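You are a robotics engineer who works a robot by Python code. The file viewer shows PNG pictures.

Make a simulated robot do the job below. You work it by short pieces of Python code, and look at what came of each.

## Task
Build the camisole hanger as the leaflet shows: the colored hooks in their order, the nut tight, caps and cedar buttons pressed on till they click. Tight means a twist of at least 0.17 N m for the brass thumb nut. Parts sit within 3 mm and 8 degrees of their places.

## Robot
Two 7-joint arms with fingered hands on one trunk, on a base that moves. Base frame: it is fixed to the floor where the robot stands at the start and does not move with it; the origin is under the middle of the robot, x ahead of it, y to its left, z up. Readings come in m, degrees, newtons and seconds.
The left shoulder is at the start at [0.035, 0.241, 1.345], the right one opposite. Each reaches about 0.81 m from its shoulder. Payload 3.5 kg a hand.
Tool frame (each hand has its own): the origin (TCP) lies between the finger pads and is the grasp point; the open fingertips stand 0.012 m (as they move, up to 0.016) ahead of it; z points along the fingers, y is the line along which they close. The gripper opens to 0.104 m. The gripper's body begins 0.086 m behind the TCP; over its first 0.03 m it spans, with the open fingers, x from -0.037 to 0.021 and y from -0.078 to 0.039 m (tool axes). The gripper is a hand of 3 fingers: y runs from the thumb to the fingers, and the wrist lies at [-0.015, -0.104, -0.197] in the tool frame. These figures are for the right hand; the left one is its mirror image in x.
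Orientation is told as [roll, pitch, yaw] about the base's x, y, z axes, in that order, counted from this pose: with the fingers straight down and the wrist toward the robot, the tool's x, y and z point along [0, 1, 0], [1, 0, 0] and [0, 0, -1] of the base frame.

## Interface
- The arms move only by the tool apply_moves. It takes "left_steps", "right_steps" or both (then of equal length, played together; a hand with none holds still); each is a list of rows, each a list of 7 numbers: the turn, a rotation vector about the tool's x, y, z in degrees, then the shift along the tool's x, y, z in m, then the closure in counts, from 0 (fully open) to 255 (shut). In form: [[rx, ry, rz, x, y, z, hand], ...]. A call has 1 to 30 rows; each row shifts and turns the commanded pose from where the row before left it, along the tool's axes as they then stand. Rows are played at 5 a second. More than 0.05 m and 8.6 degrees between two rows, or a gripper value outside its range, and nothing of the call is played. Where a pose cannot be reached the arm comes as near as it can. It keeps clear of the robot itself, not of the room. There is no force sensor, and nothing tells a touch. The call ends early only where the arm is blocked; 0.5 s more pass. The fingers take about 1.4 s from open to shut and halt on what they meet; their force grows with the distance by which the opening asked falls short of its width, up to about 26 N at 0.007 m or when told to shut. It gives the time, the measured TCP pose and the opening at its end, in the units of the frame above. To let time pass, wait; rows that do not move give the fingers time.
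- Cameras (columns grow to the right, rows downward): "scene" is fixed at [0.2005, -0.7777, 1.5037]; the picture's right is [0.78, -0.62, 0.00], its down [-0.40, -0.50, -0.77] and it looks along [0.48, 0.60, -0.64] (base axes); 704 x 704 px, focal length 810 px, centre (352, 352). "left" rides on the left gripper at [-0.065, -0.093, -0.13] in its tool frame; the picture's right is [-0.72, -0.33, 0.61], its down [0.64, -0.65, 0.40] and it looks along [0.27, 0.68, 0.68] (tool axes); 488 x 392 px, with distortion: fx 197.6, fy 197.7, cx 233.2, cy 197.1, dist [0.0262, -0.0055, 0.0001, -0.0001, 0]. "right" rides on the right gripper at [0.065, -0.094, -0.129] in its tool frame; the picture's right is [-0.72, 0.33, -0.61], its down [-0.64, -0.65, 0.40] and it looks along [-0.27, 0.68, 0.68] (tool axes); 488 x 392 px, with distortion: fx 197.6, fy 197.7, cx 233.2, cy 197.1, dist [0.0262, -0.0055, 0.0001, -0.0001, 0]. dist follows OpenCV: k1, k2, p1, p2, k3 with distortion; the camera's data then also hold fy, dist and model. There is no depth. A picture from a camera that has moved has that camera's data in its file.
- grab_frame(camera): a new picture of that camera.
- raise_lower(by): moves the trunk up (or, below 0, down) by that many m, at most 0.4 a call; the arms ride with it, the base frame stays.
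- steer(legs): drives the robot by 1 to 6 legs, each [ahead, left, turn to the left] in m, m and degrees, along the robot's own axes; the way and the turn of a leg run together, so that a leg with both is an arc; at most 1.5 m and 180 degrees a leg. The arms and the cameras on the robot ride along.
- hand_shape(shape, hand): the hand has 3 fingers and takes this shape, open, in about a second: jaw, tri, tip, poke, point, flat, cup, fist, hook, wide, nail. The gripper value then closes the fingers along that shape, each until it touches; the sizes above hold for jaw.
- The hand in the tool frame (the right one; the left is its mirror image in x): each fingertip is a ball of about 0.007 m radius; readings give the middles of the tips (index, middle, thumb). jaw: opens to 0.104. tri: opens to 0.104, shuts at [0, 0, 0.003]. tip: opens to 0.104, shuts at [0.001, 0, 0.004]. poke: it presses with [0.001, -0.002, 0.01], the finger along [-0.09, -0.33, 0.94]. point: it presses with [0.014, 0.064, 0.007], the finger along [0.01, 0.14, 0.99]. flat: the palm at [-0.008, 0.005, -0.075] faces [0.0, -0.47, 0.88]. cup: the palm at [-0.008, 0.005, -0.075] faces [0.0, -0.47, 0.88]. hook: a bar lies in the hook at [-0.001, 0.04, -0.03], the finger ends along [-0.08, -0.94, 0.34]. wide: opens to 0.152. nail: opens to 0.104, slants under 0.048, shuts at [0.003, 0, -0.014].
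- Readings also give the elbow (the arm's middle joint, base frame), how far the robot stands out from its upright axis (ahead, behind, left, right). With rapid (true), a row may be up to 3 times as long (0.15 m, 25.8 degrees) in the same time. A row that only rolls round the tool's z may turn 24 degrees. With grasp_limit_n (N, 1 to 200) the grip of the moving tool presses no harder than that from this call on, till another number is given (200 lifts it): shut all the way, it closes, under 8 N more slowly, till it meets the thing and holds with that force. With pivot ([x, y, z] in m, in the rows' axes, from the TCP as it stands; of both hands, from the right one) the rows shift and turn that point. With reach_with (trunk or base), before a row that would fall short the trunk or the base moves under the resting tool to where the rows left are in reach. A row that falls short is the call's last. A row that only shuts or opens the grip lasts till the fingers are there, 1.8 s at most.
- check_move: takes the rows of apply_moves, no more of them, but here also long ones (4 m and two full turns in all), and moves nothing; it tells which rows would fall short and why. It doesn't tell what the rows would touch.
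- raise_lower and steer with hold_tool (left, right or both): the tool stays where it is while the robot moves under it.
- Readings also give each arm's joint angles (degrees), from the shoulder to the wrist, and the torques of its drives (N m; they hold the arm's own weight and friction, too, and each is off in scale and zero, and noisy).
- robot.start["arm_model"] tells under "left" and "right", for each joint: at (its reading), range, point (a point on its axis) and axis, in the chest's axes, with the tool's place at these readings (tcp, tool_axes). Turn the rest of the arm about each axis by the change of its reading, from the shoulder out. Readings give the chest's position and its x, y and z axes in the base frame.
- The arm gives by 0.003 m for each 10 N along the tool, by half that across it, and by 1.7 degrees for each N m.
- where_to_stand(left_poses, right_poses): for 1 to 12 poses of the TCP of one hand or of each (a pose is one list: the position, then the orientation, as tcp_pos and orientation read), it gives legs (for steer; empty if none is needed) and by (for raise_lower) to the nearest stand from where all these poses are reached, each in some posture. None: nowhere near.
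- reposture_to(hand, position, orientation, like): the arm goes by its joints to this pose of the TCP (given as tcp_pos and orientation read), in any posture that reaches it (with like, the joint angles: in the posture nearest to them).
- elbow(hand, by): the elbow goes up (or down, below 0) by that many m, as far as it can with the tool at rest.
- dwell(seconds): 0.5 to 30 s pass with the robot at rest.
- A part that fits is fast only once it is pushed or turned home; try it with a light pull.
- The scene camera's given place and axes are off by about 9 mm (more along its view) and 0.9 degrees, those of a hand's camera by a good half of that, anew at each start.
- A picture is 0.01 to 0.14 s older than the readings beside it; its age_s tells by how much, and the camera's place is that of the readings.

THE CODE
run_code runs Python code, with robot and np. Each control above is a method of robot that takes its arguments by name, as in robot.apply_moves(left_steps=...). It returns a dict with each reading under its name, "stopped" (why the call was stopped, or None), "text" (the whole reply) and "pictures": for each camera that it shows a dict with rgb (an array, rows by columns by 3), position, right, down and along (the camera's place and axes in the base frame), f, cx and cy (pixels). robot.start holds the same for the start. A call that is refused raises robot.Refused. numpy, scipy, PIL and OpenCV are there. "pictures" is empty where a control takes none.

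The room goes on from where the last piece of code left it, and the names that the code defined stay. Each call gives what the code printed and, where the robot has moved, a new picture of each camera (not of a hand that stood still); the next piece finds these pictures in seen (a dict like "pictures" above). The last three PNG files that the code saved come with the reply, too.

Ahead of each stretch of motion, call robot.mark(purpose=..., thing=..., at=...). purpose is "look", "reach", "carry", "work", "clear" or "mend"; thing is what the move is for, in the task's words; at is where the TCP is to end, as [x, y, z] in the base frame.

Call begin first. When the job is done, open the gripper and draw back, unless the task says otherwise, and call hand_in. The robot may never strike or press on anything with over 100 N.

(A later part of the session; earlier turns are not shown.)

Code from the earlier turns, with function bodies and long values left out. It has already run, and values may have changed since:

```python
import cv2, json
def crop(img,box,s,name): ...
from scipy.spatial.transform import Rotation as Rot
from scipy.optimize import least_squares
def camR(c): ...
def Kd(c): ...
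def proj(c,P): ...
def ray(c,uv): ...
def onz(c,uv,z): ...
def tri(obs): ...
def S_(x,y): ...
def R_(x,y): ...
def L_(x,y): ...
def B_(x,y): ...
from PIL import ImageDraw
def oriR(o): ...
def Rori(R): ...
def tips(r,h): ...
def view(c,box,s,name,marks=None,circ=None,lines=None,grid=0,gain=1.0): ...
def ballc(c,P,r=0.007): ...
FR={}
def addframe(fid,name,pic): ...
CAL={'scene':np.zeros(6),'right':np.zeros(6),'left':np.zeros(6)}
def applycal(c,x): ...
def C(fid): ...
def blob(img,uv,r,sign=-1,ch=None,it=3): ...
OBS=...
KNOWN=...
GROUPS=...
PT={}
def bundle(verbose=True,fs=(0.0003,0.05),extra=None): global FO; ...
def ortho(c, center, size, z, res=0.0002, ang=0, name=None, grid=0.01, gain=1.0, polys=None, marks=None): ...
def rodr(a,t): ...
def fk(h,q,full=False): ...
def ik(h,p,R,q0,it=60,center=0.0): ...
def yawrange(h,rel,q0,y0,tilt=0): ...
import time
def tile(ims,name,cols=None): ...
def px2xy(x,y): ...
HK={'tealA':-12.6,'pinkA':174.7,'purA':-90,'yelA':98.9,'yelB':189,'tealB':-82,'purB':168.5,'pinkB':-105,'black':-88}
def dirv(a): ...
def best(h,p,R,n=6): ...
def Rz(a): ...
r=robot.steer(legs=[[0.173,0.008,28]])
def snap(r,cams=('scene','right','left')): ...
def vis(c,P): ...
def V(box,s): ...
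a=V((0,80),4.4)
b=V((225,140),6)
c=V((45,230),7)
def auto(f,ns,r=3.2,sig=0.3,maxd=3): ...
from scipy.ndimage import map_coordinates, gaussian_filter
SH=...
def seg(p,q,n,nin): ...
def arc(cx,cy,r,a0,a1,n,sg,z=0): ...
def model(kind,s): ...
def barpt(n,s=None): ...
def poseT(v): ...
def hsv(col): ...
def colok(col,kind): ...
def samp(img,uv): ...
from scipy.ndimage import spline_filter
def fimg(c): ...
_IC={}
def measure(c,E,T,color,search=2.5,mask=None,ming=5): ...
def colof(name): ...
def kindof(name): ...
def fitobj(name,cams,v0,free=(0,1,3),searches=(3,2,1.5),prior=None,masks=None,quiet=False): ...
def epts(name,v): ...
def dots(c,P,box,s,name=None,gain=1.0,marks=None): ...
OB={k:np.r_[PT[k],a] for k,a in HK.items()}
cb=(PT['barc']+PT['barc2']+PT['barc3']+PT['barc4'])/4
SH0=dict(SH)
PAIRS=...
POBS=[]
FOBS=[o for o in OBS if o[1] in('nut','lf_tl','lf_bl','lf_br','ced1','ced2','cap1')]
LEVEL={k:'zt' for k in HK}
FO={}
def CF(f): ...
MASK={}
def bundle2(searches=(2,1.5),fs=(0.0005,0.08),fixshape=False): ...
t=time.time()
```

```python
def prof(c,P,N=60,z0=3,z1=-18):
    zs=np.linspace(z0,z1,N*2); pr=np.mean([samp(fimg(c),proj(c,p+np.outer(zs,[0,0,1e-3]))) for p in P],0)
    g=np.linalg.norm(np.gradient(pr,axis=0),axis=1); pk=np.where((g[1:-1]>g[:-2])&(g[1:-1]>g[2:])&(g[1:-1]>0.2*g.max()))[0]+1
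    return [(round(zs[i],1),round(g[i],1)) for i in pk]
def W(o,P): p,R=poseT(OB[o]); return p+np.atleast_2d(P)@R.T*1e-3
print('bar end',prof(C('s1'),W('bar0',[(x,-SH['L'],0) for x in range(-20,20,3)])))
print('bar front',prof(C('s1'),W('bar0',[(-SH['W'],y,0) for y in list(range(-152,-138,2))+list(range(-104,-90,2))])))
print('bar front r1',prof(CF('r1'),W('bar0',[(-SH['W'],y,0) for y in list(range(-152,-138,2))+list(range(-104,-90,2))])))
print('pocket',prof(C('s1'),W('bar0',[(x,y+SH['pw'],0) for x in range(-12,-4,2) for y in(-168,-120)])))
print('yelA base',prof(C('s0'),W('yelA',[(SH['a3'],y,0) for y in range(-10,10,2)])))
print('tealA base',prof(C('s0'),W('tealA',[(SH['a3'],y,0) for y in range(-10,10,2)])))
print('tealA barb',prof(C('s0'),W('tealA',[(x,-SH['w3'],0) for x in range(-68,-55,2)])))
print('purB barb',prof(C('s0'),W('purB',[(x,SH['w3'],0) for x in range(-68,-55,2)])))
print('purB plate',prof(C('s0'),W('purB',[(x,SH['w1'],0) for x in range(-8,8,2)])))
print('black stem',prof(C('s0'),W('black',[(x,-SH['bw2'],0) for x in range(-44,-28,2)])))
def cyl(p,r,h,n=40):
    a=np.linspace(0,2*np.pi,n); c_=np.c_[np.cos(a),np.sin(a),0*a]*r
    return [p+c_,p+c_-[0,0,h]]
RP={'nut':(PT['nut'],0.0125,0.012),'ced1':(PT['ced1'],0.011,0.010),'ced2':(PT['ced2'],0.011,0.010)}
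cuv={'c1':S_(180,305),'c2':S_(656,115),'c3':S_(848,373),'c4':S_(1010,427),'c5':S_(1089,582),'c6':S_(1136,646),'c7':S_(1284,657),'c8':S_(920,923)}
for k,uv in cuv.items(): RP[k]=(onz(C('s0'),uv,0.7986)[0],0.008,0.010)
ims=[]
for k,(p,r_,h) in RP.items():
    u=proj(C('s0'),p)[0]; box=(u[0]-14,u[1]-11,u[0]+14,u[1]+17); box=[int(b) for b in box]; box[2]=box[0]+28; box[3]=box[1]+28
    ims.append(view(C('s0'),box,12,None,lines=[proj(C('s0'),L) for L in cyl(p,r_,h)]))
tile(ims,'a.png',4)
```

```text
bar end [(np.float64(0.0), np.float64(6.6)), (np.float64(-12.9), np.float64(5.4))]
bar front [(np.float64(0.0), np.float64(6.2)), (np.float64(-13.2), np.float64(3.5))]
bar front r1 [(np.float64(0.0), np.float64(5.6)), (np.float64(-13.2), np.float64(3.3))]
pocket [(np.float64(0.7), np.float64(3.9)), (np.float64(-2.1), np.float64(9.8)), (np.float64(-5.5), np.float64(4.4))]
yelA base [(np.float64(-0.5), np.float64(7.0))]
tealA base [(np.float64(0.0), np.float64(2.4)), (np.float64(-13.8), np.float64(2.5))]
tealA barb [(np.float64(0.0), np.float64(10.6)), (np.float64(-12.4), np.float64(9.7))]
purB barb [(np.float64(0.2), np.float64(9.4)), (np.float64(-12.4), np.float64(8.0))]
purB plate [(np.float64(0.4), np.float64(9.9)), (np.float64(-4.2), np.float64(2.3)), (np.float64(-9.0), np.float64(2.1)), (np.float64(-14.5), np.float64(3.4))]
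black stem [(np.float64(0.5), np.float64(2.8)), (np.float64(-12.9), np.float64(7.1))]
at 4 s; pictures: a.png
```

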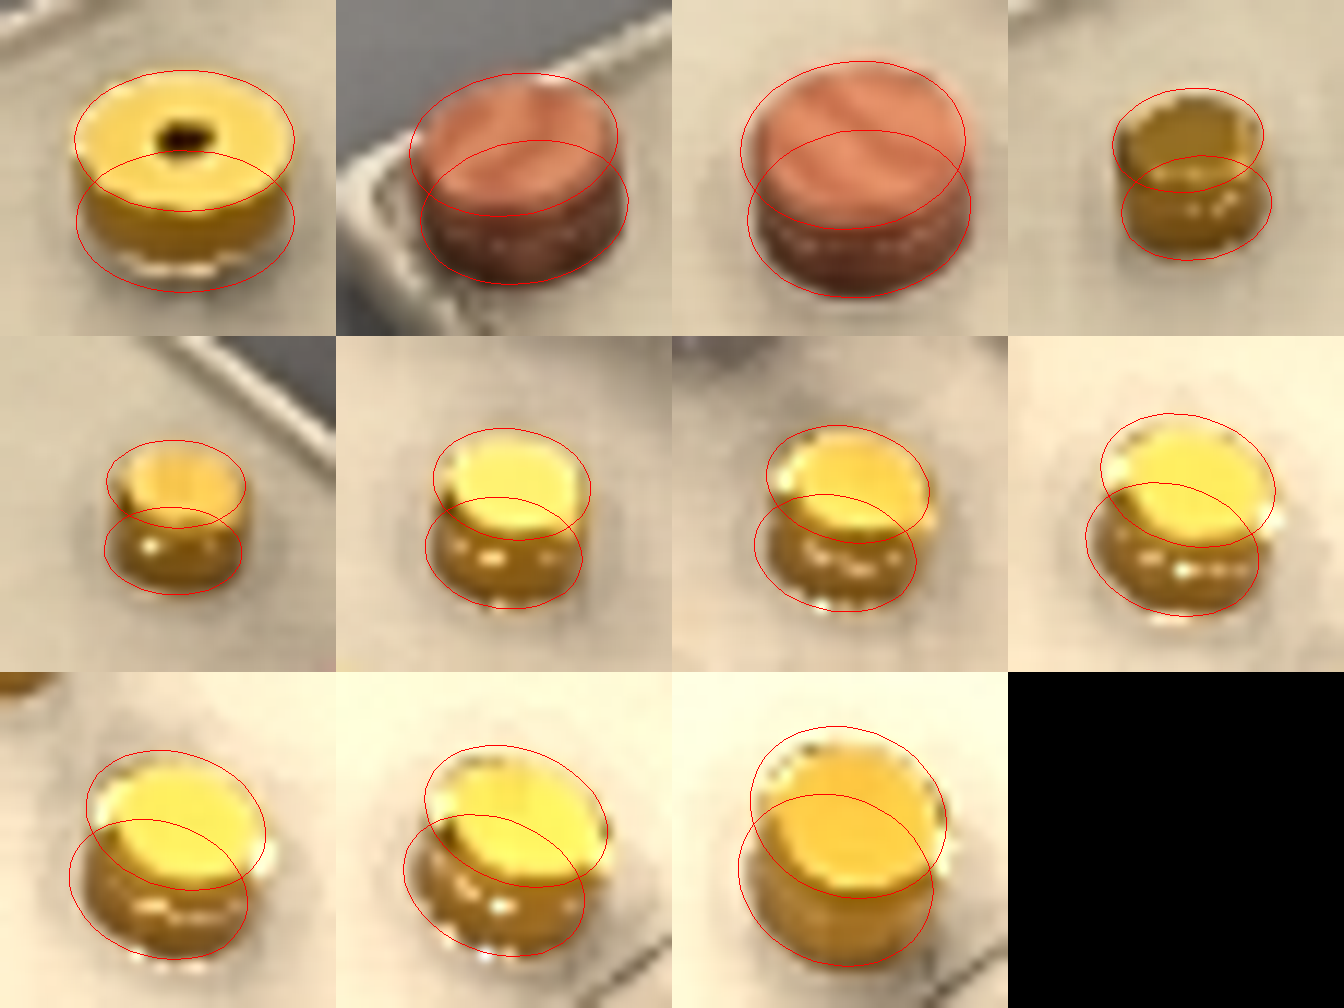

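```python
LAST=[r]
CMD={h:[np.array(r[h+'_tcp_pos']),np.array(r[h+'_orientation'],float),0.] for h in('left','right')}
def cnt(w): return float(np.clip(255*(1-w/0.104),0,255))
def ease(t): return t*t*(3-2*t)
def curve(start,p1,e1,g1=None,up0=0.,up1=0.,n=None,vmax=0.04,wmax=8.3,turn=(0,1),gt=(0,1),nmin=3):
    p0,e0,g0=start; p1=np.array(p1,float); e1=np.array([0,0,e1] if np.isscalar(e1) else e1,float); g1=g0 if g1 is None else g1
    def mk(N):
        t=np.arange(N+1)/N; s=0.35*t+0.65*ease(t)
        if up0 or up1:
            a=p0+[0,0,up0] if up0 else p0+(p1-p0)/3; b=p1+[0,0,up1] if up1 else p1+(p0-p1)/3
            P=((1-s)**3)[:,None]*p0+(3*s*(1-s)**2)[:,None]*a+(3*s*s*(1-s))[:,None]*b+(s**3)[:,None]*p1
        else: P=p0+(p1-p0)*s[:,None]
        u=np.clip((t-turn[0])/(turn[1]-turn[0]),0,1); k=0.15; u=np.where(u<k,u*u/(2*k),np.where(u>1-k,1-k-(1-u)**2/(2*k),u-k/2))/(1-k)
        E=e0+(e1-e0)*u[:,None]; G=g0+(g1-g0)*np.clip((t-gt[0])/(gt[1]-gt[0]),0,1)
        return P,E,G
    N=n or nmin
    while True:
        P,E,G=mk(N)
        if n or (np.linalg.norm(np.diff(P,axis=0),axis=1).max()<=vmax and np.linalg.norm(np.diff(E,axis=0),axis=1).max()<=wmax): break
        N+=1
    return [[P[i],E[i],G[i]] for i in range(1,N+1)]
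def torows(start,seq):
    rows=[]; p,R=start[0],oriR(start[1])
    for q,e,g in seq:
        R2=oriR(e); rows.append([*np.degrees(Rot.from_matrix(R.T@R2).as_rotvec()).tolist(),*(R.T@(q-p)).tolist(),int(round(g))]); p,R=q,R2
    return rows
def brief(r,hs=('left','right')):
    print('t',r['clock'],'stopped',r['stopped'],'chest',r['chest position'])
    for h in hs:
        de=np.degrees(Rot.from_matrix(oriR(r[h+'_orientation'])@oriR(CMD[h][1]).T).as_rotvec())
        print(h,r[h+'_tcp_pos'],r[h+'_orientation'],'w',r[h+'_grip_width'],'err mm',((np.array(r[h+'_tcp_pos'])-CMD[h][0])*1e3).round(1),de.round(1),'\n  q',r[h+'_joint angles'],'elbow',r[h+'_elbow'],'\n  tips',r[h+'_fingertips'],'\n  tq',r[h+'_joint torques'])
def pad(L,R):
    n=max(len(L or []),len(R or []))
    return [None if s is None else list(s)+[s[-1]]*(n-len(s)) for s in(L,R)]
def check(L=None,R=None):
    L,R=pad(L,R); kw={}
    def thin(s): 
        if len(s)<=30: return s
        return [s[int(round(i))] for i in np.linspace(0,len(s)-1,30)]
    if L: kw['left_steps']=torows(CMD['left'],thin(L))
    if R: kw['right_steps']=torows(CMD['right'],thin(R))
    c=robot.check_move(**kw); print('check',len(L or R),'rows:',c['text']); return c
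LOG=[]
def play(L=None,R=None,show=True,**kw):
    L,R=pad(L,R); n=len(L or R); k=(n+29)//30; cuts=np.linspace(0,n,k+1).round().astype(int)
    for a,b in zip(cuts[:-1],cuts[1:]):
        k2=dict(kw)
        if L: k2['left_steps']=torows(CMD['left'],L[a:b])
        if R: k2['right_steps']=torows(CMD['right'],R[a:b])
        r=robot.apply_moves(**k2); LAST[0]=r
        if L: CMD['left']=[np.array(x) if i<2 else x for i,x in enumerate(L[b-1])]
        if R: CMD['right']=[np.array(x) if i<2 else x for i,x in enumerate(R[b-1])]
        LOG.append((r['clock'],{h:[np.array(x) for x in CMD[h]] for h in CMD},{k_:v for k_,v in r.items() if k_!='pictures'}))
        head=r['text'].split('clock:')[0].strip()
        if head: print('NOTE',head)
        if r['stopped']: print('STOPPED',r['stopped']); break
    if show: brief(r,[h for h,s in(('left',L),('right',R)) if s])
    return r
gl=W('bar0',(0,144,0))[0]; print(gl)
gb=W('black',(-40,0,0))[0]; print(gb)
Lp=curve(CMD['left'],[gl[0],gl[1],0.835],16,cnt(0.078),up1=0.04,nmin=12)
Rp=curve(CMD['right'],[gb[0],gb[1],0.86],181.6,cnt(0.03),up1=0.08)
check(Lp,Rp)
```

```text
[0.50686125 0.32565843 0.79319807]
[ 0.58528344 -0.24784691  0.80057714]
check 22 rows: every row is in reach
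left fingertips at the last pose, as now bent (base frame): [[0.564, 0.336, 0.832], [0.561, 0.353, 0.831], [0.45, 0.31, 0.833]]
right fingertips at the last pose, as now bent (base frame): [[0.527, -0.254, 0.857], [0.525, -0.237, 0.856], [0.644, -0.245, 0.858]]
at 4 s; pictures: scene
```

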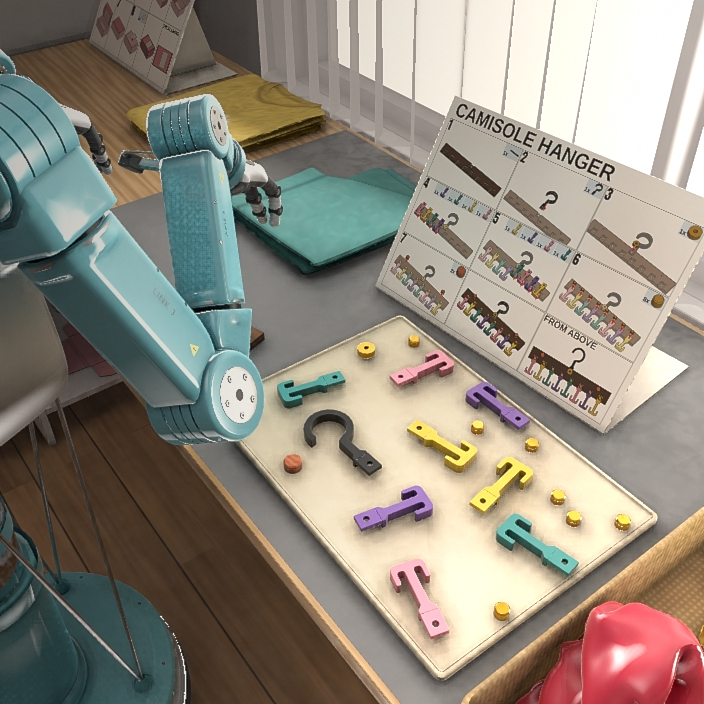

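```python
gb=W('black',(-37,0,0))[0]
robot.mark(purpose='reach',thing='wooden bar (left hand) and black hanging hook (right hand)',at=[float(gb[0]),float(gb[1]),0.85])
r=robot.hand_shape(shape='tip',hand='right'); print(r['right_fingertips'],r['right_grip_width'])
Lp=curve(CMD['left'],[gl[0],gl[1],0.835],16,cnt(0.078),up1=0.04,nmin=14)
Rp=curve(CMD['right'],[gb[0],gb[1],0.85],181.6,cnt(0.03),up1=0.09)
r=play(Lp,Rp); n=snap(r); print(n)
```

```text
[[0.0004, 0.058, 0.0022], [-0.0087, -0.0026, -0.0462], [0.0001, -0.0586, 0.0022]] 0.0978
t 10.1 stopped None chest [0.2009, 0.0677, 1.2193]
left [0.508, 0.3267, 0.835] [0.0, 0.0, 16.1] w 0.0772 err mm [1.1 1.  0. ] [0.  0.  0.1] 
  q [18.6, 15.0, -37.8, 117.5, 1.6, -84.7, 30.3] elbow [0.1525, 0.3837, 0.9308] 
  tips [[-0.0066, 0.0461, 0.0046], [0.0113, 0.0463, 0.0045], [-0.0004, -0.0467, 0.0036]] 
  tq [7.38, -1.23, 2.02, 4.74, -0.13, 0.49, 0.02]
right [0.5837, -0.2492, 0.8506] [-0.2, -0.2, -178.6] w 0.0309 err mm [-1.7  1.6  0.6] [ 0.2  0.2 -0.2] 
  q [-7.4, 77.0, -7.3, 102.6, 96.1, -100.9, -140.4] elbow [0.4757, -0.3905, 1.14] 
  tips [[-0.0002, 0.0224, 0.0044], [-0.0096, -0.004, -0.0479], [0.0002, -0.0241, 0.0032]] 
  tq [3.99, 9.88, 5.42, 1.6, 0.35, -0.36, 0.09]
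3
at 10 s; pictures: scene, right, left
```

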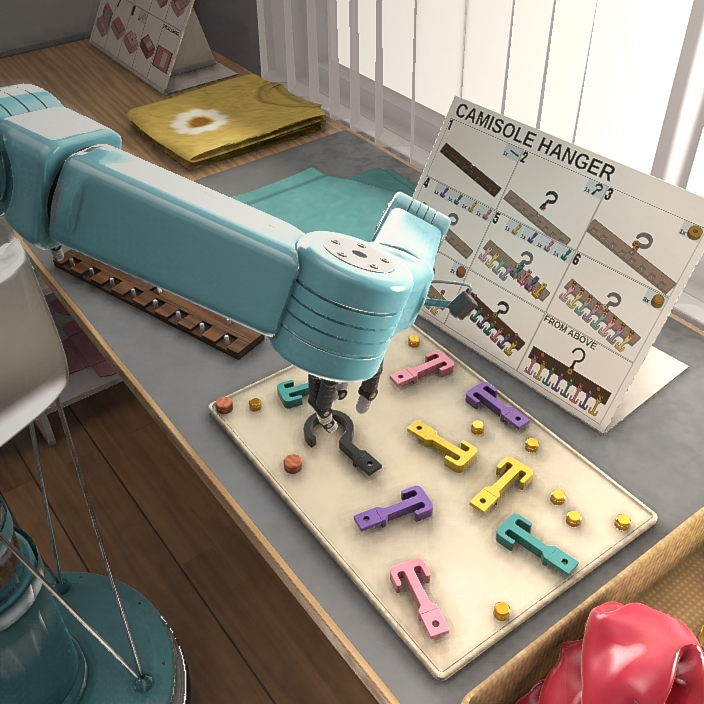

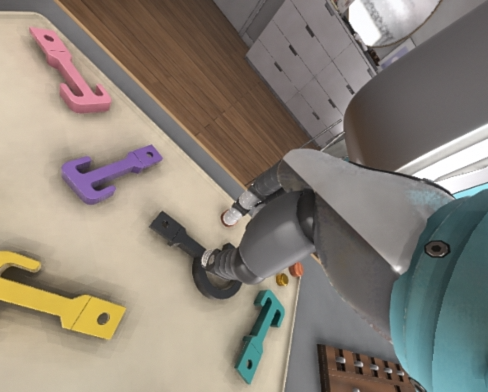

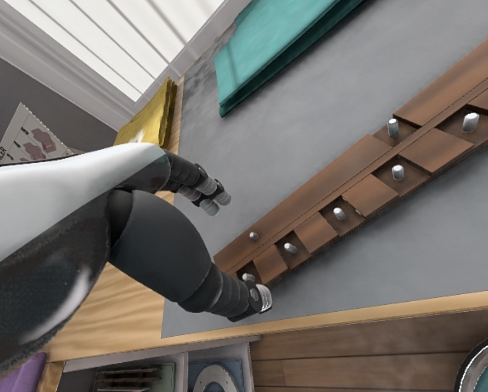

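```python
def show_fit(f,objs,box,s,name,gain=1.0):
    return dots(CF(f),np.concatenate([epts(o,OB[o]) for o in objs]),box,s,name,gain=gain)
def fitframe(f,objs,searches=(5,3,2),sig=(0.002,0.3),mask=None):
    x=FO.get(f,np.zeros(6)).copy(); cs=np.r_[[1e-3]*3,[np.pi/180]*3]
    for s_ in searches:
        c=applycal(FR[f],CAL[FR[f]['name']]+x); Ps=[];ms=[];ns=[]
        for o in objs:
            E=model(kindof(o),SH); i,m,n=measure(c,E,poseT(OB[o]),colof(o),s_,mask=mask); Ps.append(epts(o,OB[o])[i]); ms.append(m); ns.append(n)
        Ps,ms,ns=map(np.concatenate,(Ps,ms,ns))
        def res(y):
            r=((proj(applycal(FR[f],CAL[FR[f]['name']]+y*cs),Ps)-ms)*ns).sum(1)/0.35; k=max(1.5,s_-1); r=np.sign(r)*k*np.sqrt(np.log1p((r/k)**2))
            return np.r_[r,y/np.r_[[sig[0]*1e3]*3,[sig[1]]*3]]
        s=least_squares(res,x/cs); x=s.x*cs
    FO[f]=x; d=x[:3]@camR(FR[f]); print(f,'frame corr cam',(x/cs).round(2),'world mm',(d*1e3).round(2),'n',len(Ps),'mad',round(0.35*np.median(np.abs(s.fun[:-6])),2))
o3=['pinkB','purB','black','yelA','tealA','bar0']
fitframe('r3',o3); fitframe('l3',['bar0'])
PAIRS+=[('r3',o) for o in o3]+[('l3','bar0')]
bundle2()
show_fit('r3',o3,(0,0,420,392),3.6,'a.png'); show_fit('l3',['bar0'],(190,30,488,330),4.5,'b.png')
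view(C('r3'),(140,170,290,310),9,'c.png',circ=ballc(C('r3'),tips(r,'right')[[0,2]]),grid=10,gain=1.4)
```

```text
r3 frame corr cam [ 0.88  2.3  -0.44 -0.13  0.03  0.06] world mm [ 1.46  2.03 -0.09] n 395 mad 0.17
l3 frame corr cam [ 0.88 -0.74 -0.67  0.04  0.13 -0.06] world mm [ 0.1  -1.31  0.22] n 125 mad 0.08
cost 548 n 3644
scene [ -4.4    3.76 -17.9   -0.32  -1.     0.22] sd [1.01 1.08 1.32 0.05 0.06 0.05]
right [ 7.39 -0.82 -3.96 -0.45 -0.55 -0.36] sd [0.67 0.52 0.75 0.07 0.06 0.06]
left [ 1.2  -0.75  9.55 -0.26  0.18 -0.18] sd [0.69 0.57 0.83 0.07 0.07 0.07]
{'a1': (10.85, 0.13), 'w1': (9.95, 0.03), 'w2': (5.02, 0.02), 'w3': (18.84, 0.04), 'w4': (13.56, 0.05), 'a2': (-52.17, 0.16), 'a3': (-75.77, 0.15), 'ba1': (11.22, 0.68), 'bw1': (9.64, 0.07), 'bw2': (5.18, 0.07), 'bcx': (-77.6, 0.68), 'bcy': (0.13, 0.21), 'bro': (30.5, 0.07), 'bri': (22.04, 0.08), 'L': (199.93, 0.17), 'W': (27.7, 0.04), 'pw': (10.89, 0.03), 'pf': (-2.77, 0.05), 'pb': (3.12, 0.09), 'pitch': (48.01, 0.04), 'pinx': (-14.78, 0.16), 'pinh': (6.28, 0.31), 'studx': (15.25, 0.45), 'studh': (9.58, 0.68), 'cpx': (15.08, 0.4), 'cpy': (143.76, 0.4), 'cph': (6.66, 0.54), 'zt': (801.03, 0.98), 'zb': (793.72, 0.98)}
l0 [-0.43  0.13  1.01  0.03 -0.07  0.  ]
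l1 [ 0.24 -0.07 -0.74 -0.06  0.01  0.02]
l2 [-0.19  0.42  0.19 -0.02 -0.01  0.02]
l3 [ 0.62 -0.5  -0.36  0.04  0.09 -0.05]
r0 [ 0.11  0.37 -0.64 -0.07 -0.08 -0.04]
r1 [ 0.48 -0.32 -0.02 -0.01  0.02  0.03]
r2 [-0.25 -0.25  0.5   0.12  0.03 -0.06]
r3 [-0.05  0.24  0.13 -0.06  0.04  0.05]
bar0 [ 0.546   0.1864  0.7937 15.9538]
black [  0.5857  -0.2891   0.801  -88.4956]
pinkA [  0.7127  -0.1962   0.801  173.3803]
pinkB [   0.5065   -0.4909    0.801  -107.4785]
purA [  0.7753  -0.3457   0.801  -89.4835]
purB [  0.5329  -0.3497   0.801  166.9944]
tealA [  0.6444  -0.1436   0.801  -14.9304]
tealB [  0.6592  -0.5207   0.801  -81.6566]
yelA [  0.6693  -0.2817   0.801  100.4772]
yelB [  0.6498  -0.4107   0.801  189.05  ]
cap1 [ 0.5387 -0.1138  0.7977]
ced1 [ 0.5068 -0.0908  0.7991]
ced2 [ 0.5182 -0.2276  0.7986]
lf_bl [ 0.8278 -0.0015  0.7861]
lf_br [ 0.856  -0.4182  0.7816]
lf_tl [0.9767 0.0054 1.0447]
nut [ 0.7143 -0.1216  0.8007]
at 10 s; pictures: a.png, b.png, c.png
```

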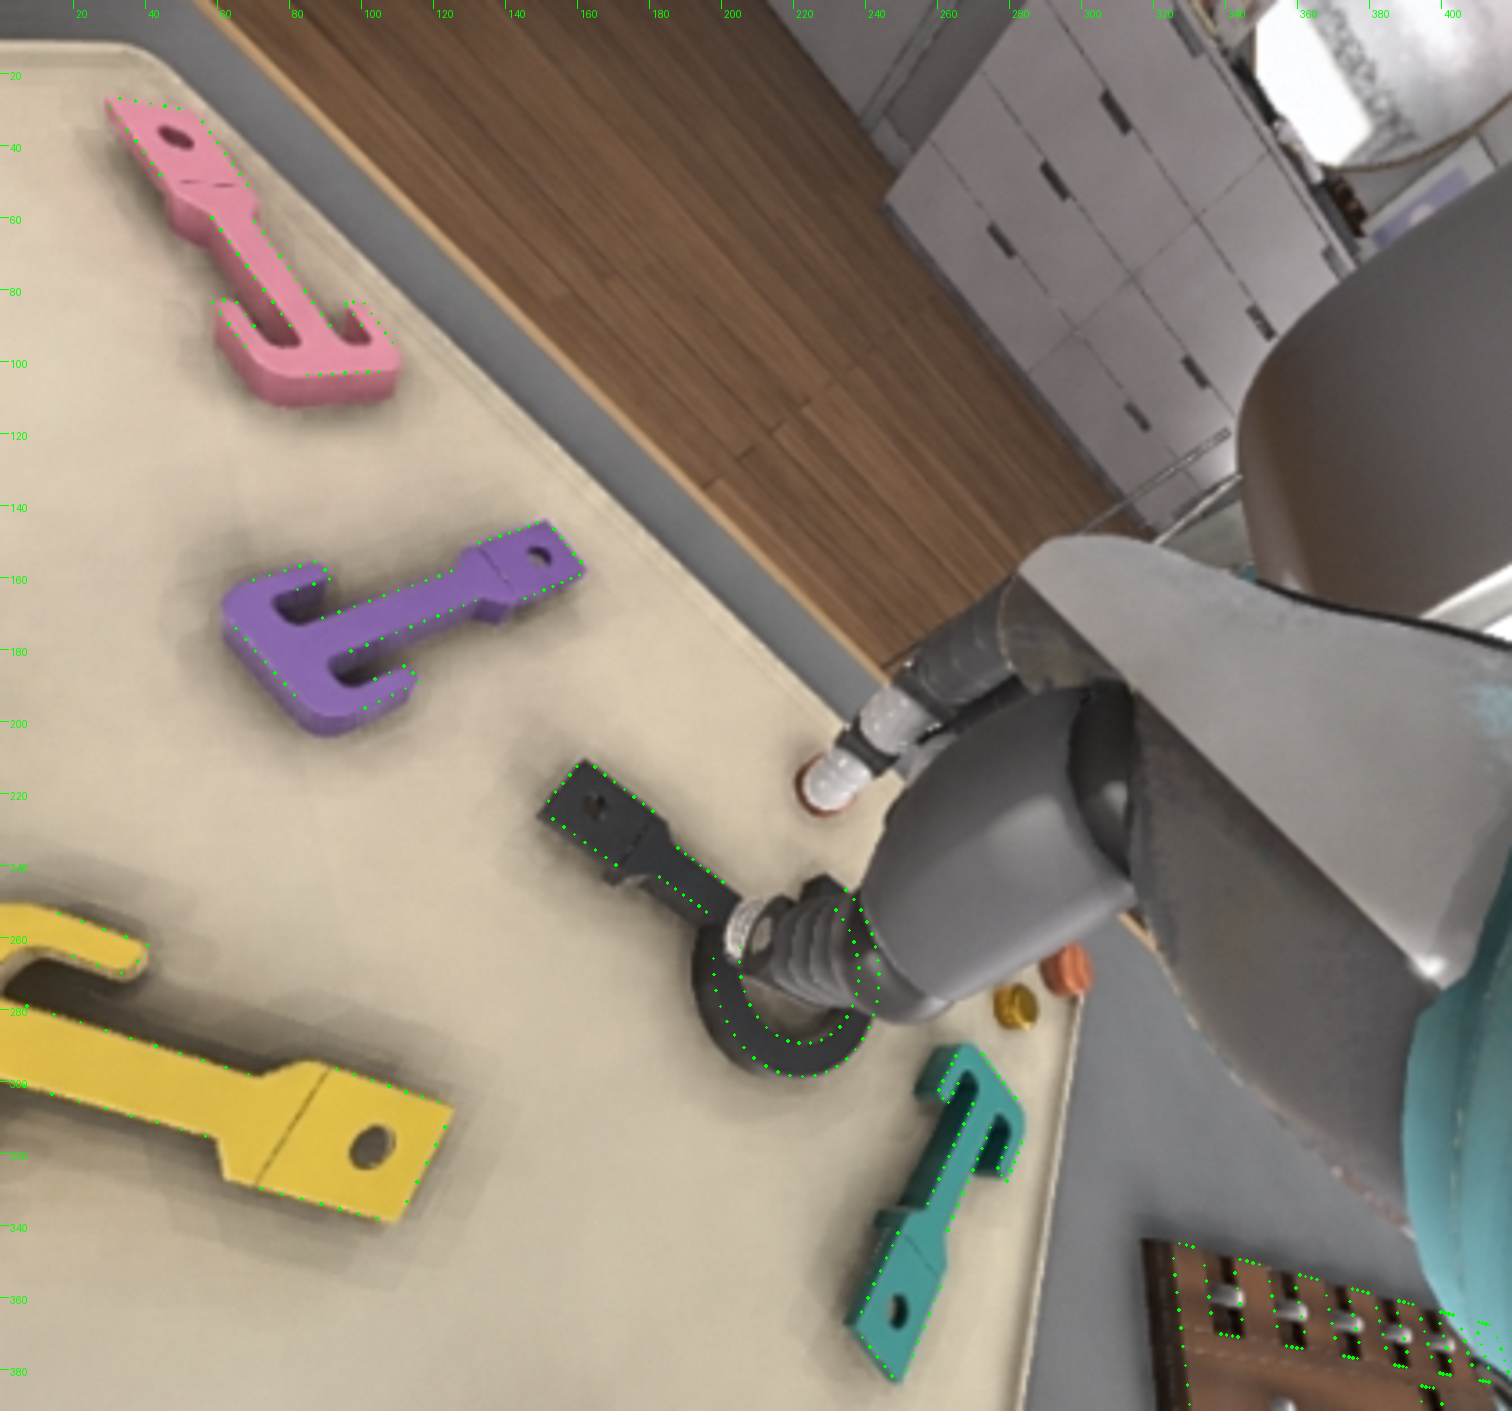

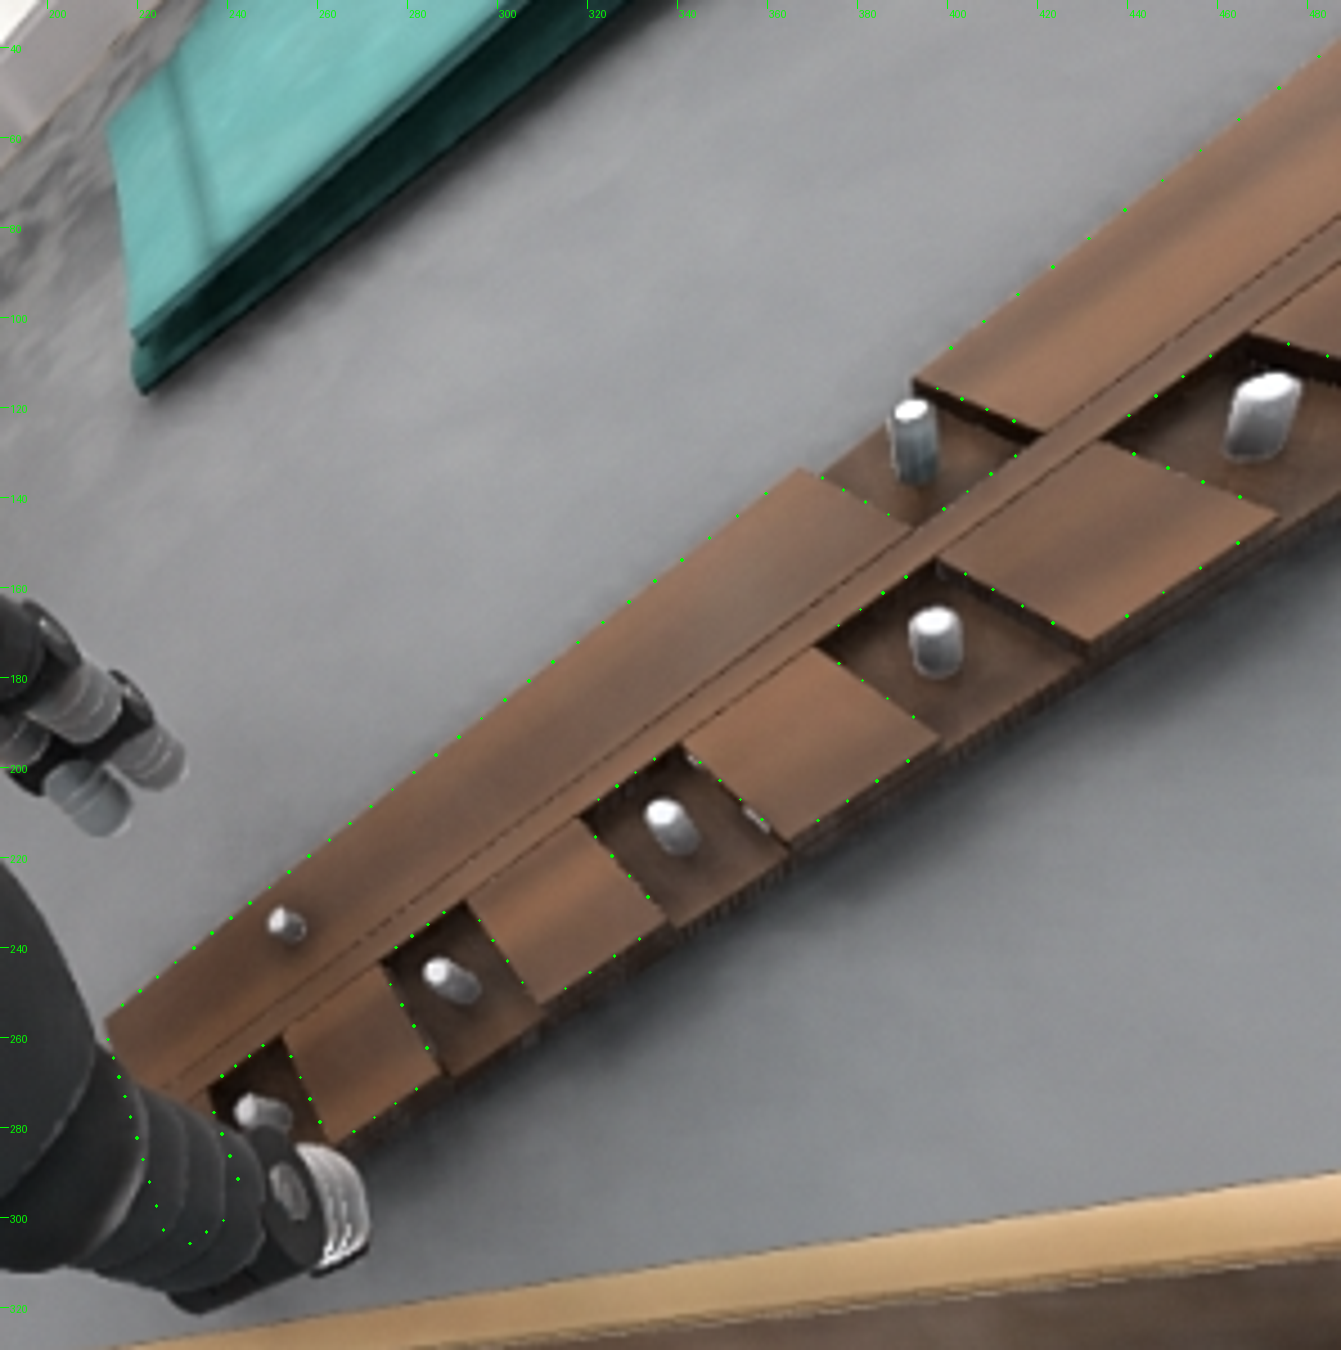

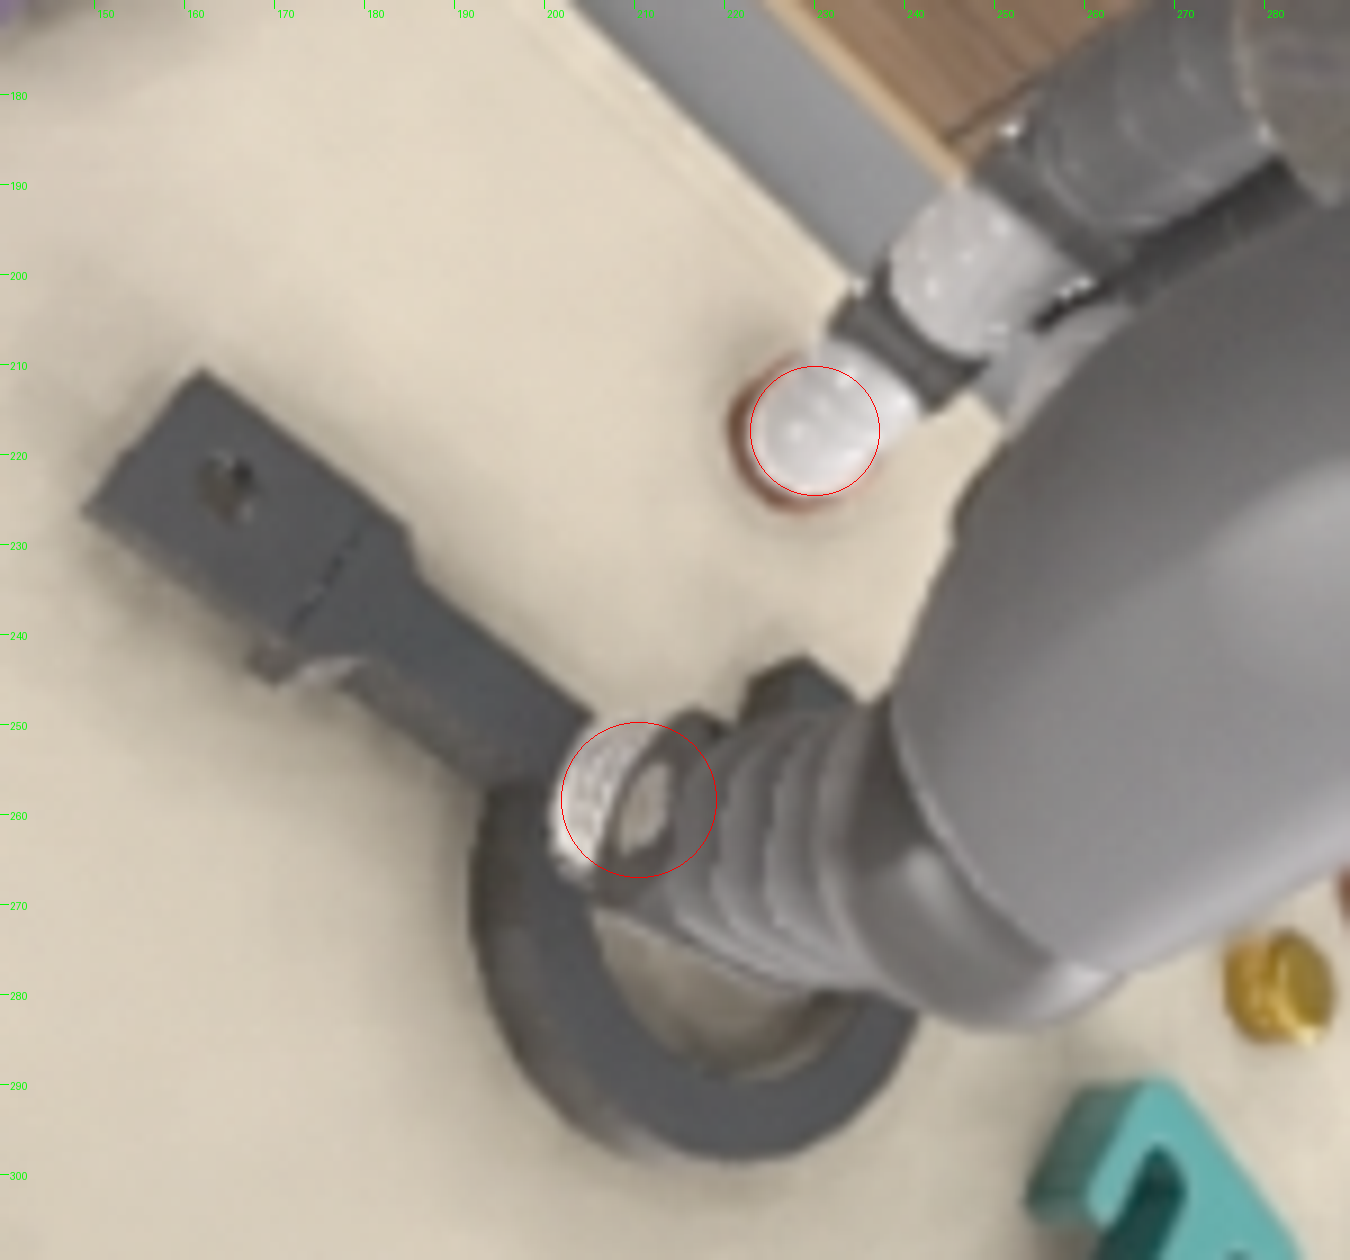

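```python
def tcp_true(f):
    h=FR[f]['name']; rd=FR[f]['rd']; p=np.array(rd[h+'_tcp_pos']); R=oriR(rd[h+'_orientation'])
    a,b=C(f),CF(f); D=camR(b).T@camR(a)
    return b['position']+D@(p-a['position']),D@R
def offs(f):
    h=FR[f]['name']; p,R=tcp_true(f); e=Rori(R); de=(e-CMD[h][1]+180)%360-180
    return p-CMD[h][0],de
oL=offs('l3'); oR=offs('r3'); print(oL,oR)
gl=W('bar0',(0,144,0))[0]; gb=W('black',(-36,0,0))[0]
robot.mark(purpose='reach',thing='wooden bar (left hand) and black hanging hook (right hand)',at=[float(gb[0]),float(gb[1]),0.8])
Lp=curve(CMD['left'],np.array([gl[0],gl[1],0.7942])-oL[0],16,cnt(0.070),up1=0.02,nmin=6)
Rp=curve(CMD['right'],np.array([gb[0],gb[1],0.8003])-oR[0],181.6,cnt(0.022),up1=0.025,nmin=6)
r=play(Lp,Rp); n=snap(r); print(n)
fitframe('r%d'%n,['pinkB','purB','black','tealA']); fitframe('l%d'%n,['bar0'])
print(tcp_true('r%d'%n)[0],gb,tcp_true('l%d'%n)[0],gl)
```

```text
(array([ 1.34081831e-03, -6.83787776e-05, -5.97935338e-05]), array([-0.10267042,  0.0116492 ,  0.07048274])) (array([-0.00149543,  0.00196141,  0.00039162]), array([-0.20778487, -0.19896046, -0.28648316]))
t 11.8 stopped None chest [0.2009, 0.0678, 1.2193]
left [0.5049, 0.3246, 0.7942] [-0.1, 0.0, 16.1] w 0.0689 err mm [-0.2 -0.3 -0.1] [-0.1 -0.   0.1] 
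  q [15.6, 15.4, -38.7, 112.0, -0.6, -76.7, 31.3] elbow [0.1352, 0.3794, 0.9274] 
  tips [[-0.0054, 0.0432, 0.0035], [0.0122, 0.0428, 0.0045], [0.0003, -0.0438, 0.0032]] 
  tq [6.59, -0.69, 2.19, 5.3, -0.18, 0.44, 0.05]
right [0.5864, -0.2536, 0.7999] [-0.2, -0.2, -178.6] w 0.0204 err mm [ 0.1  1.4 -0. ] [ 0.2  0.2 -0.2] 
  q [-1.4, 69.1, -14.4, 95.1, 87.8, -100.9, -144.8] elbow [0.4715, -0.3768, 1.0982] 
  tips [[0.0008, 0.0114, 0.0018], [-0.0093, -0.0039, -0.0503], [0.0009, -0.0111, 0.0015]] 
  tq [3.96, 10.01, 4.72, 1.99, 0.26, -0.47, 0.16]
4
r4 frame corr cam [ 0.61  0.57  0.33 -0.01  0.03 -0.  ] world mm [-0.08  0.9  -0.08] n 230 mad 0.17
l4 frame corr cam [-0.32 -0.43 -0.27  0.06  0.12  0.05] world mm [ 0.22 -0.06  0.55] n 112 mad 0.05
[ 0.58630421 -0.25261369  0.79987139] [ 0.58477359 -0.25308306  0.80103165] [0.50524355 0.32425376 0.79461845] [0.50645186 0.32485383 0.79371936]
at 12 s; pictures: scene, right, left
```

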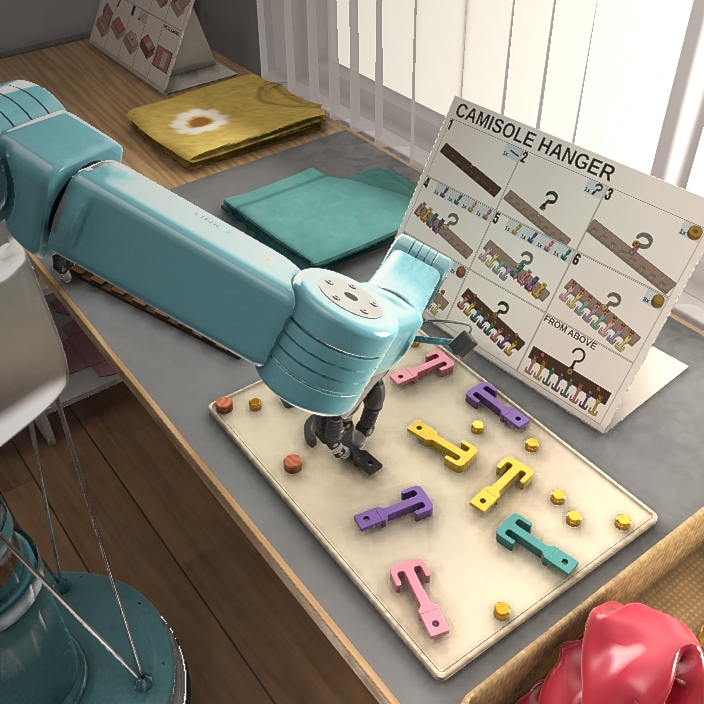

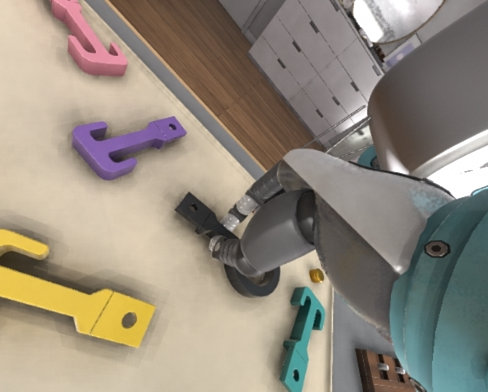

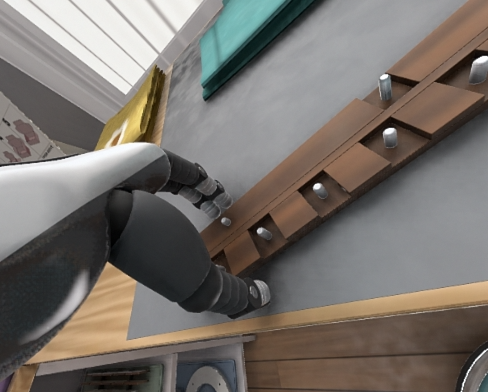

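```python
view(CF('r4'),(165,170,295,300),9,'a.png',circ=ballc(C('r4'),tips(r,'right')[[0,2]]),grid=10,gain=1.4)
view(C('s4'),(290,390,400,490),11,'b.png',circ=ballc(C('s4'),tips(r,'right')[[0,2]]),grid=10,gain=1.4)
view(C('l4'),(170,170,300,330),7,'c.png',circ=ballc(C('l4'),tips(r,'left')),grid=10,gain=1.4)
print(robot.grab_frame(camera='right')['text'][:1500])
fitobj('black',[CF('r4'),C('s4')],OB['black']); print(OB['black'])
```

```text
taken
black fit [ 0.5863 -0.2893  0.801 ] [-88.01] n [67, 59] mad px 0.21 sd [0.09 0.07 0.09]
[  0.58571876  -0.28907065   0.80103165 -88.49555338]
at 12 s; pictures: a.png, b.png, c.png
```

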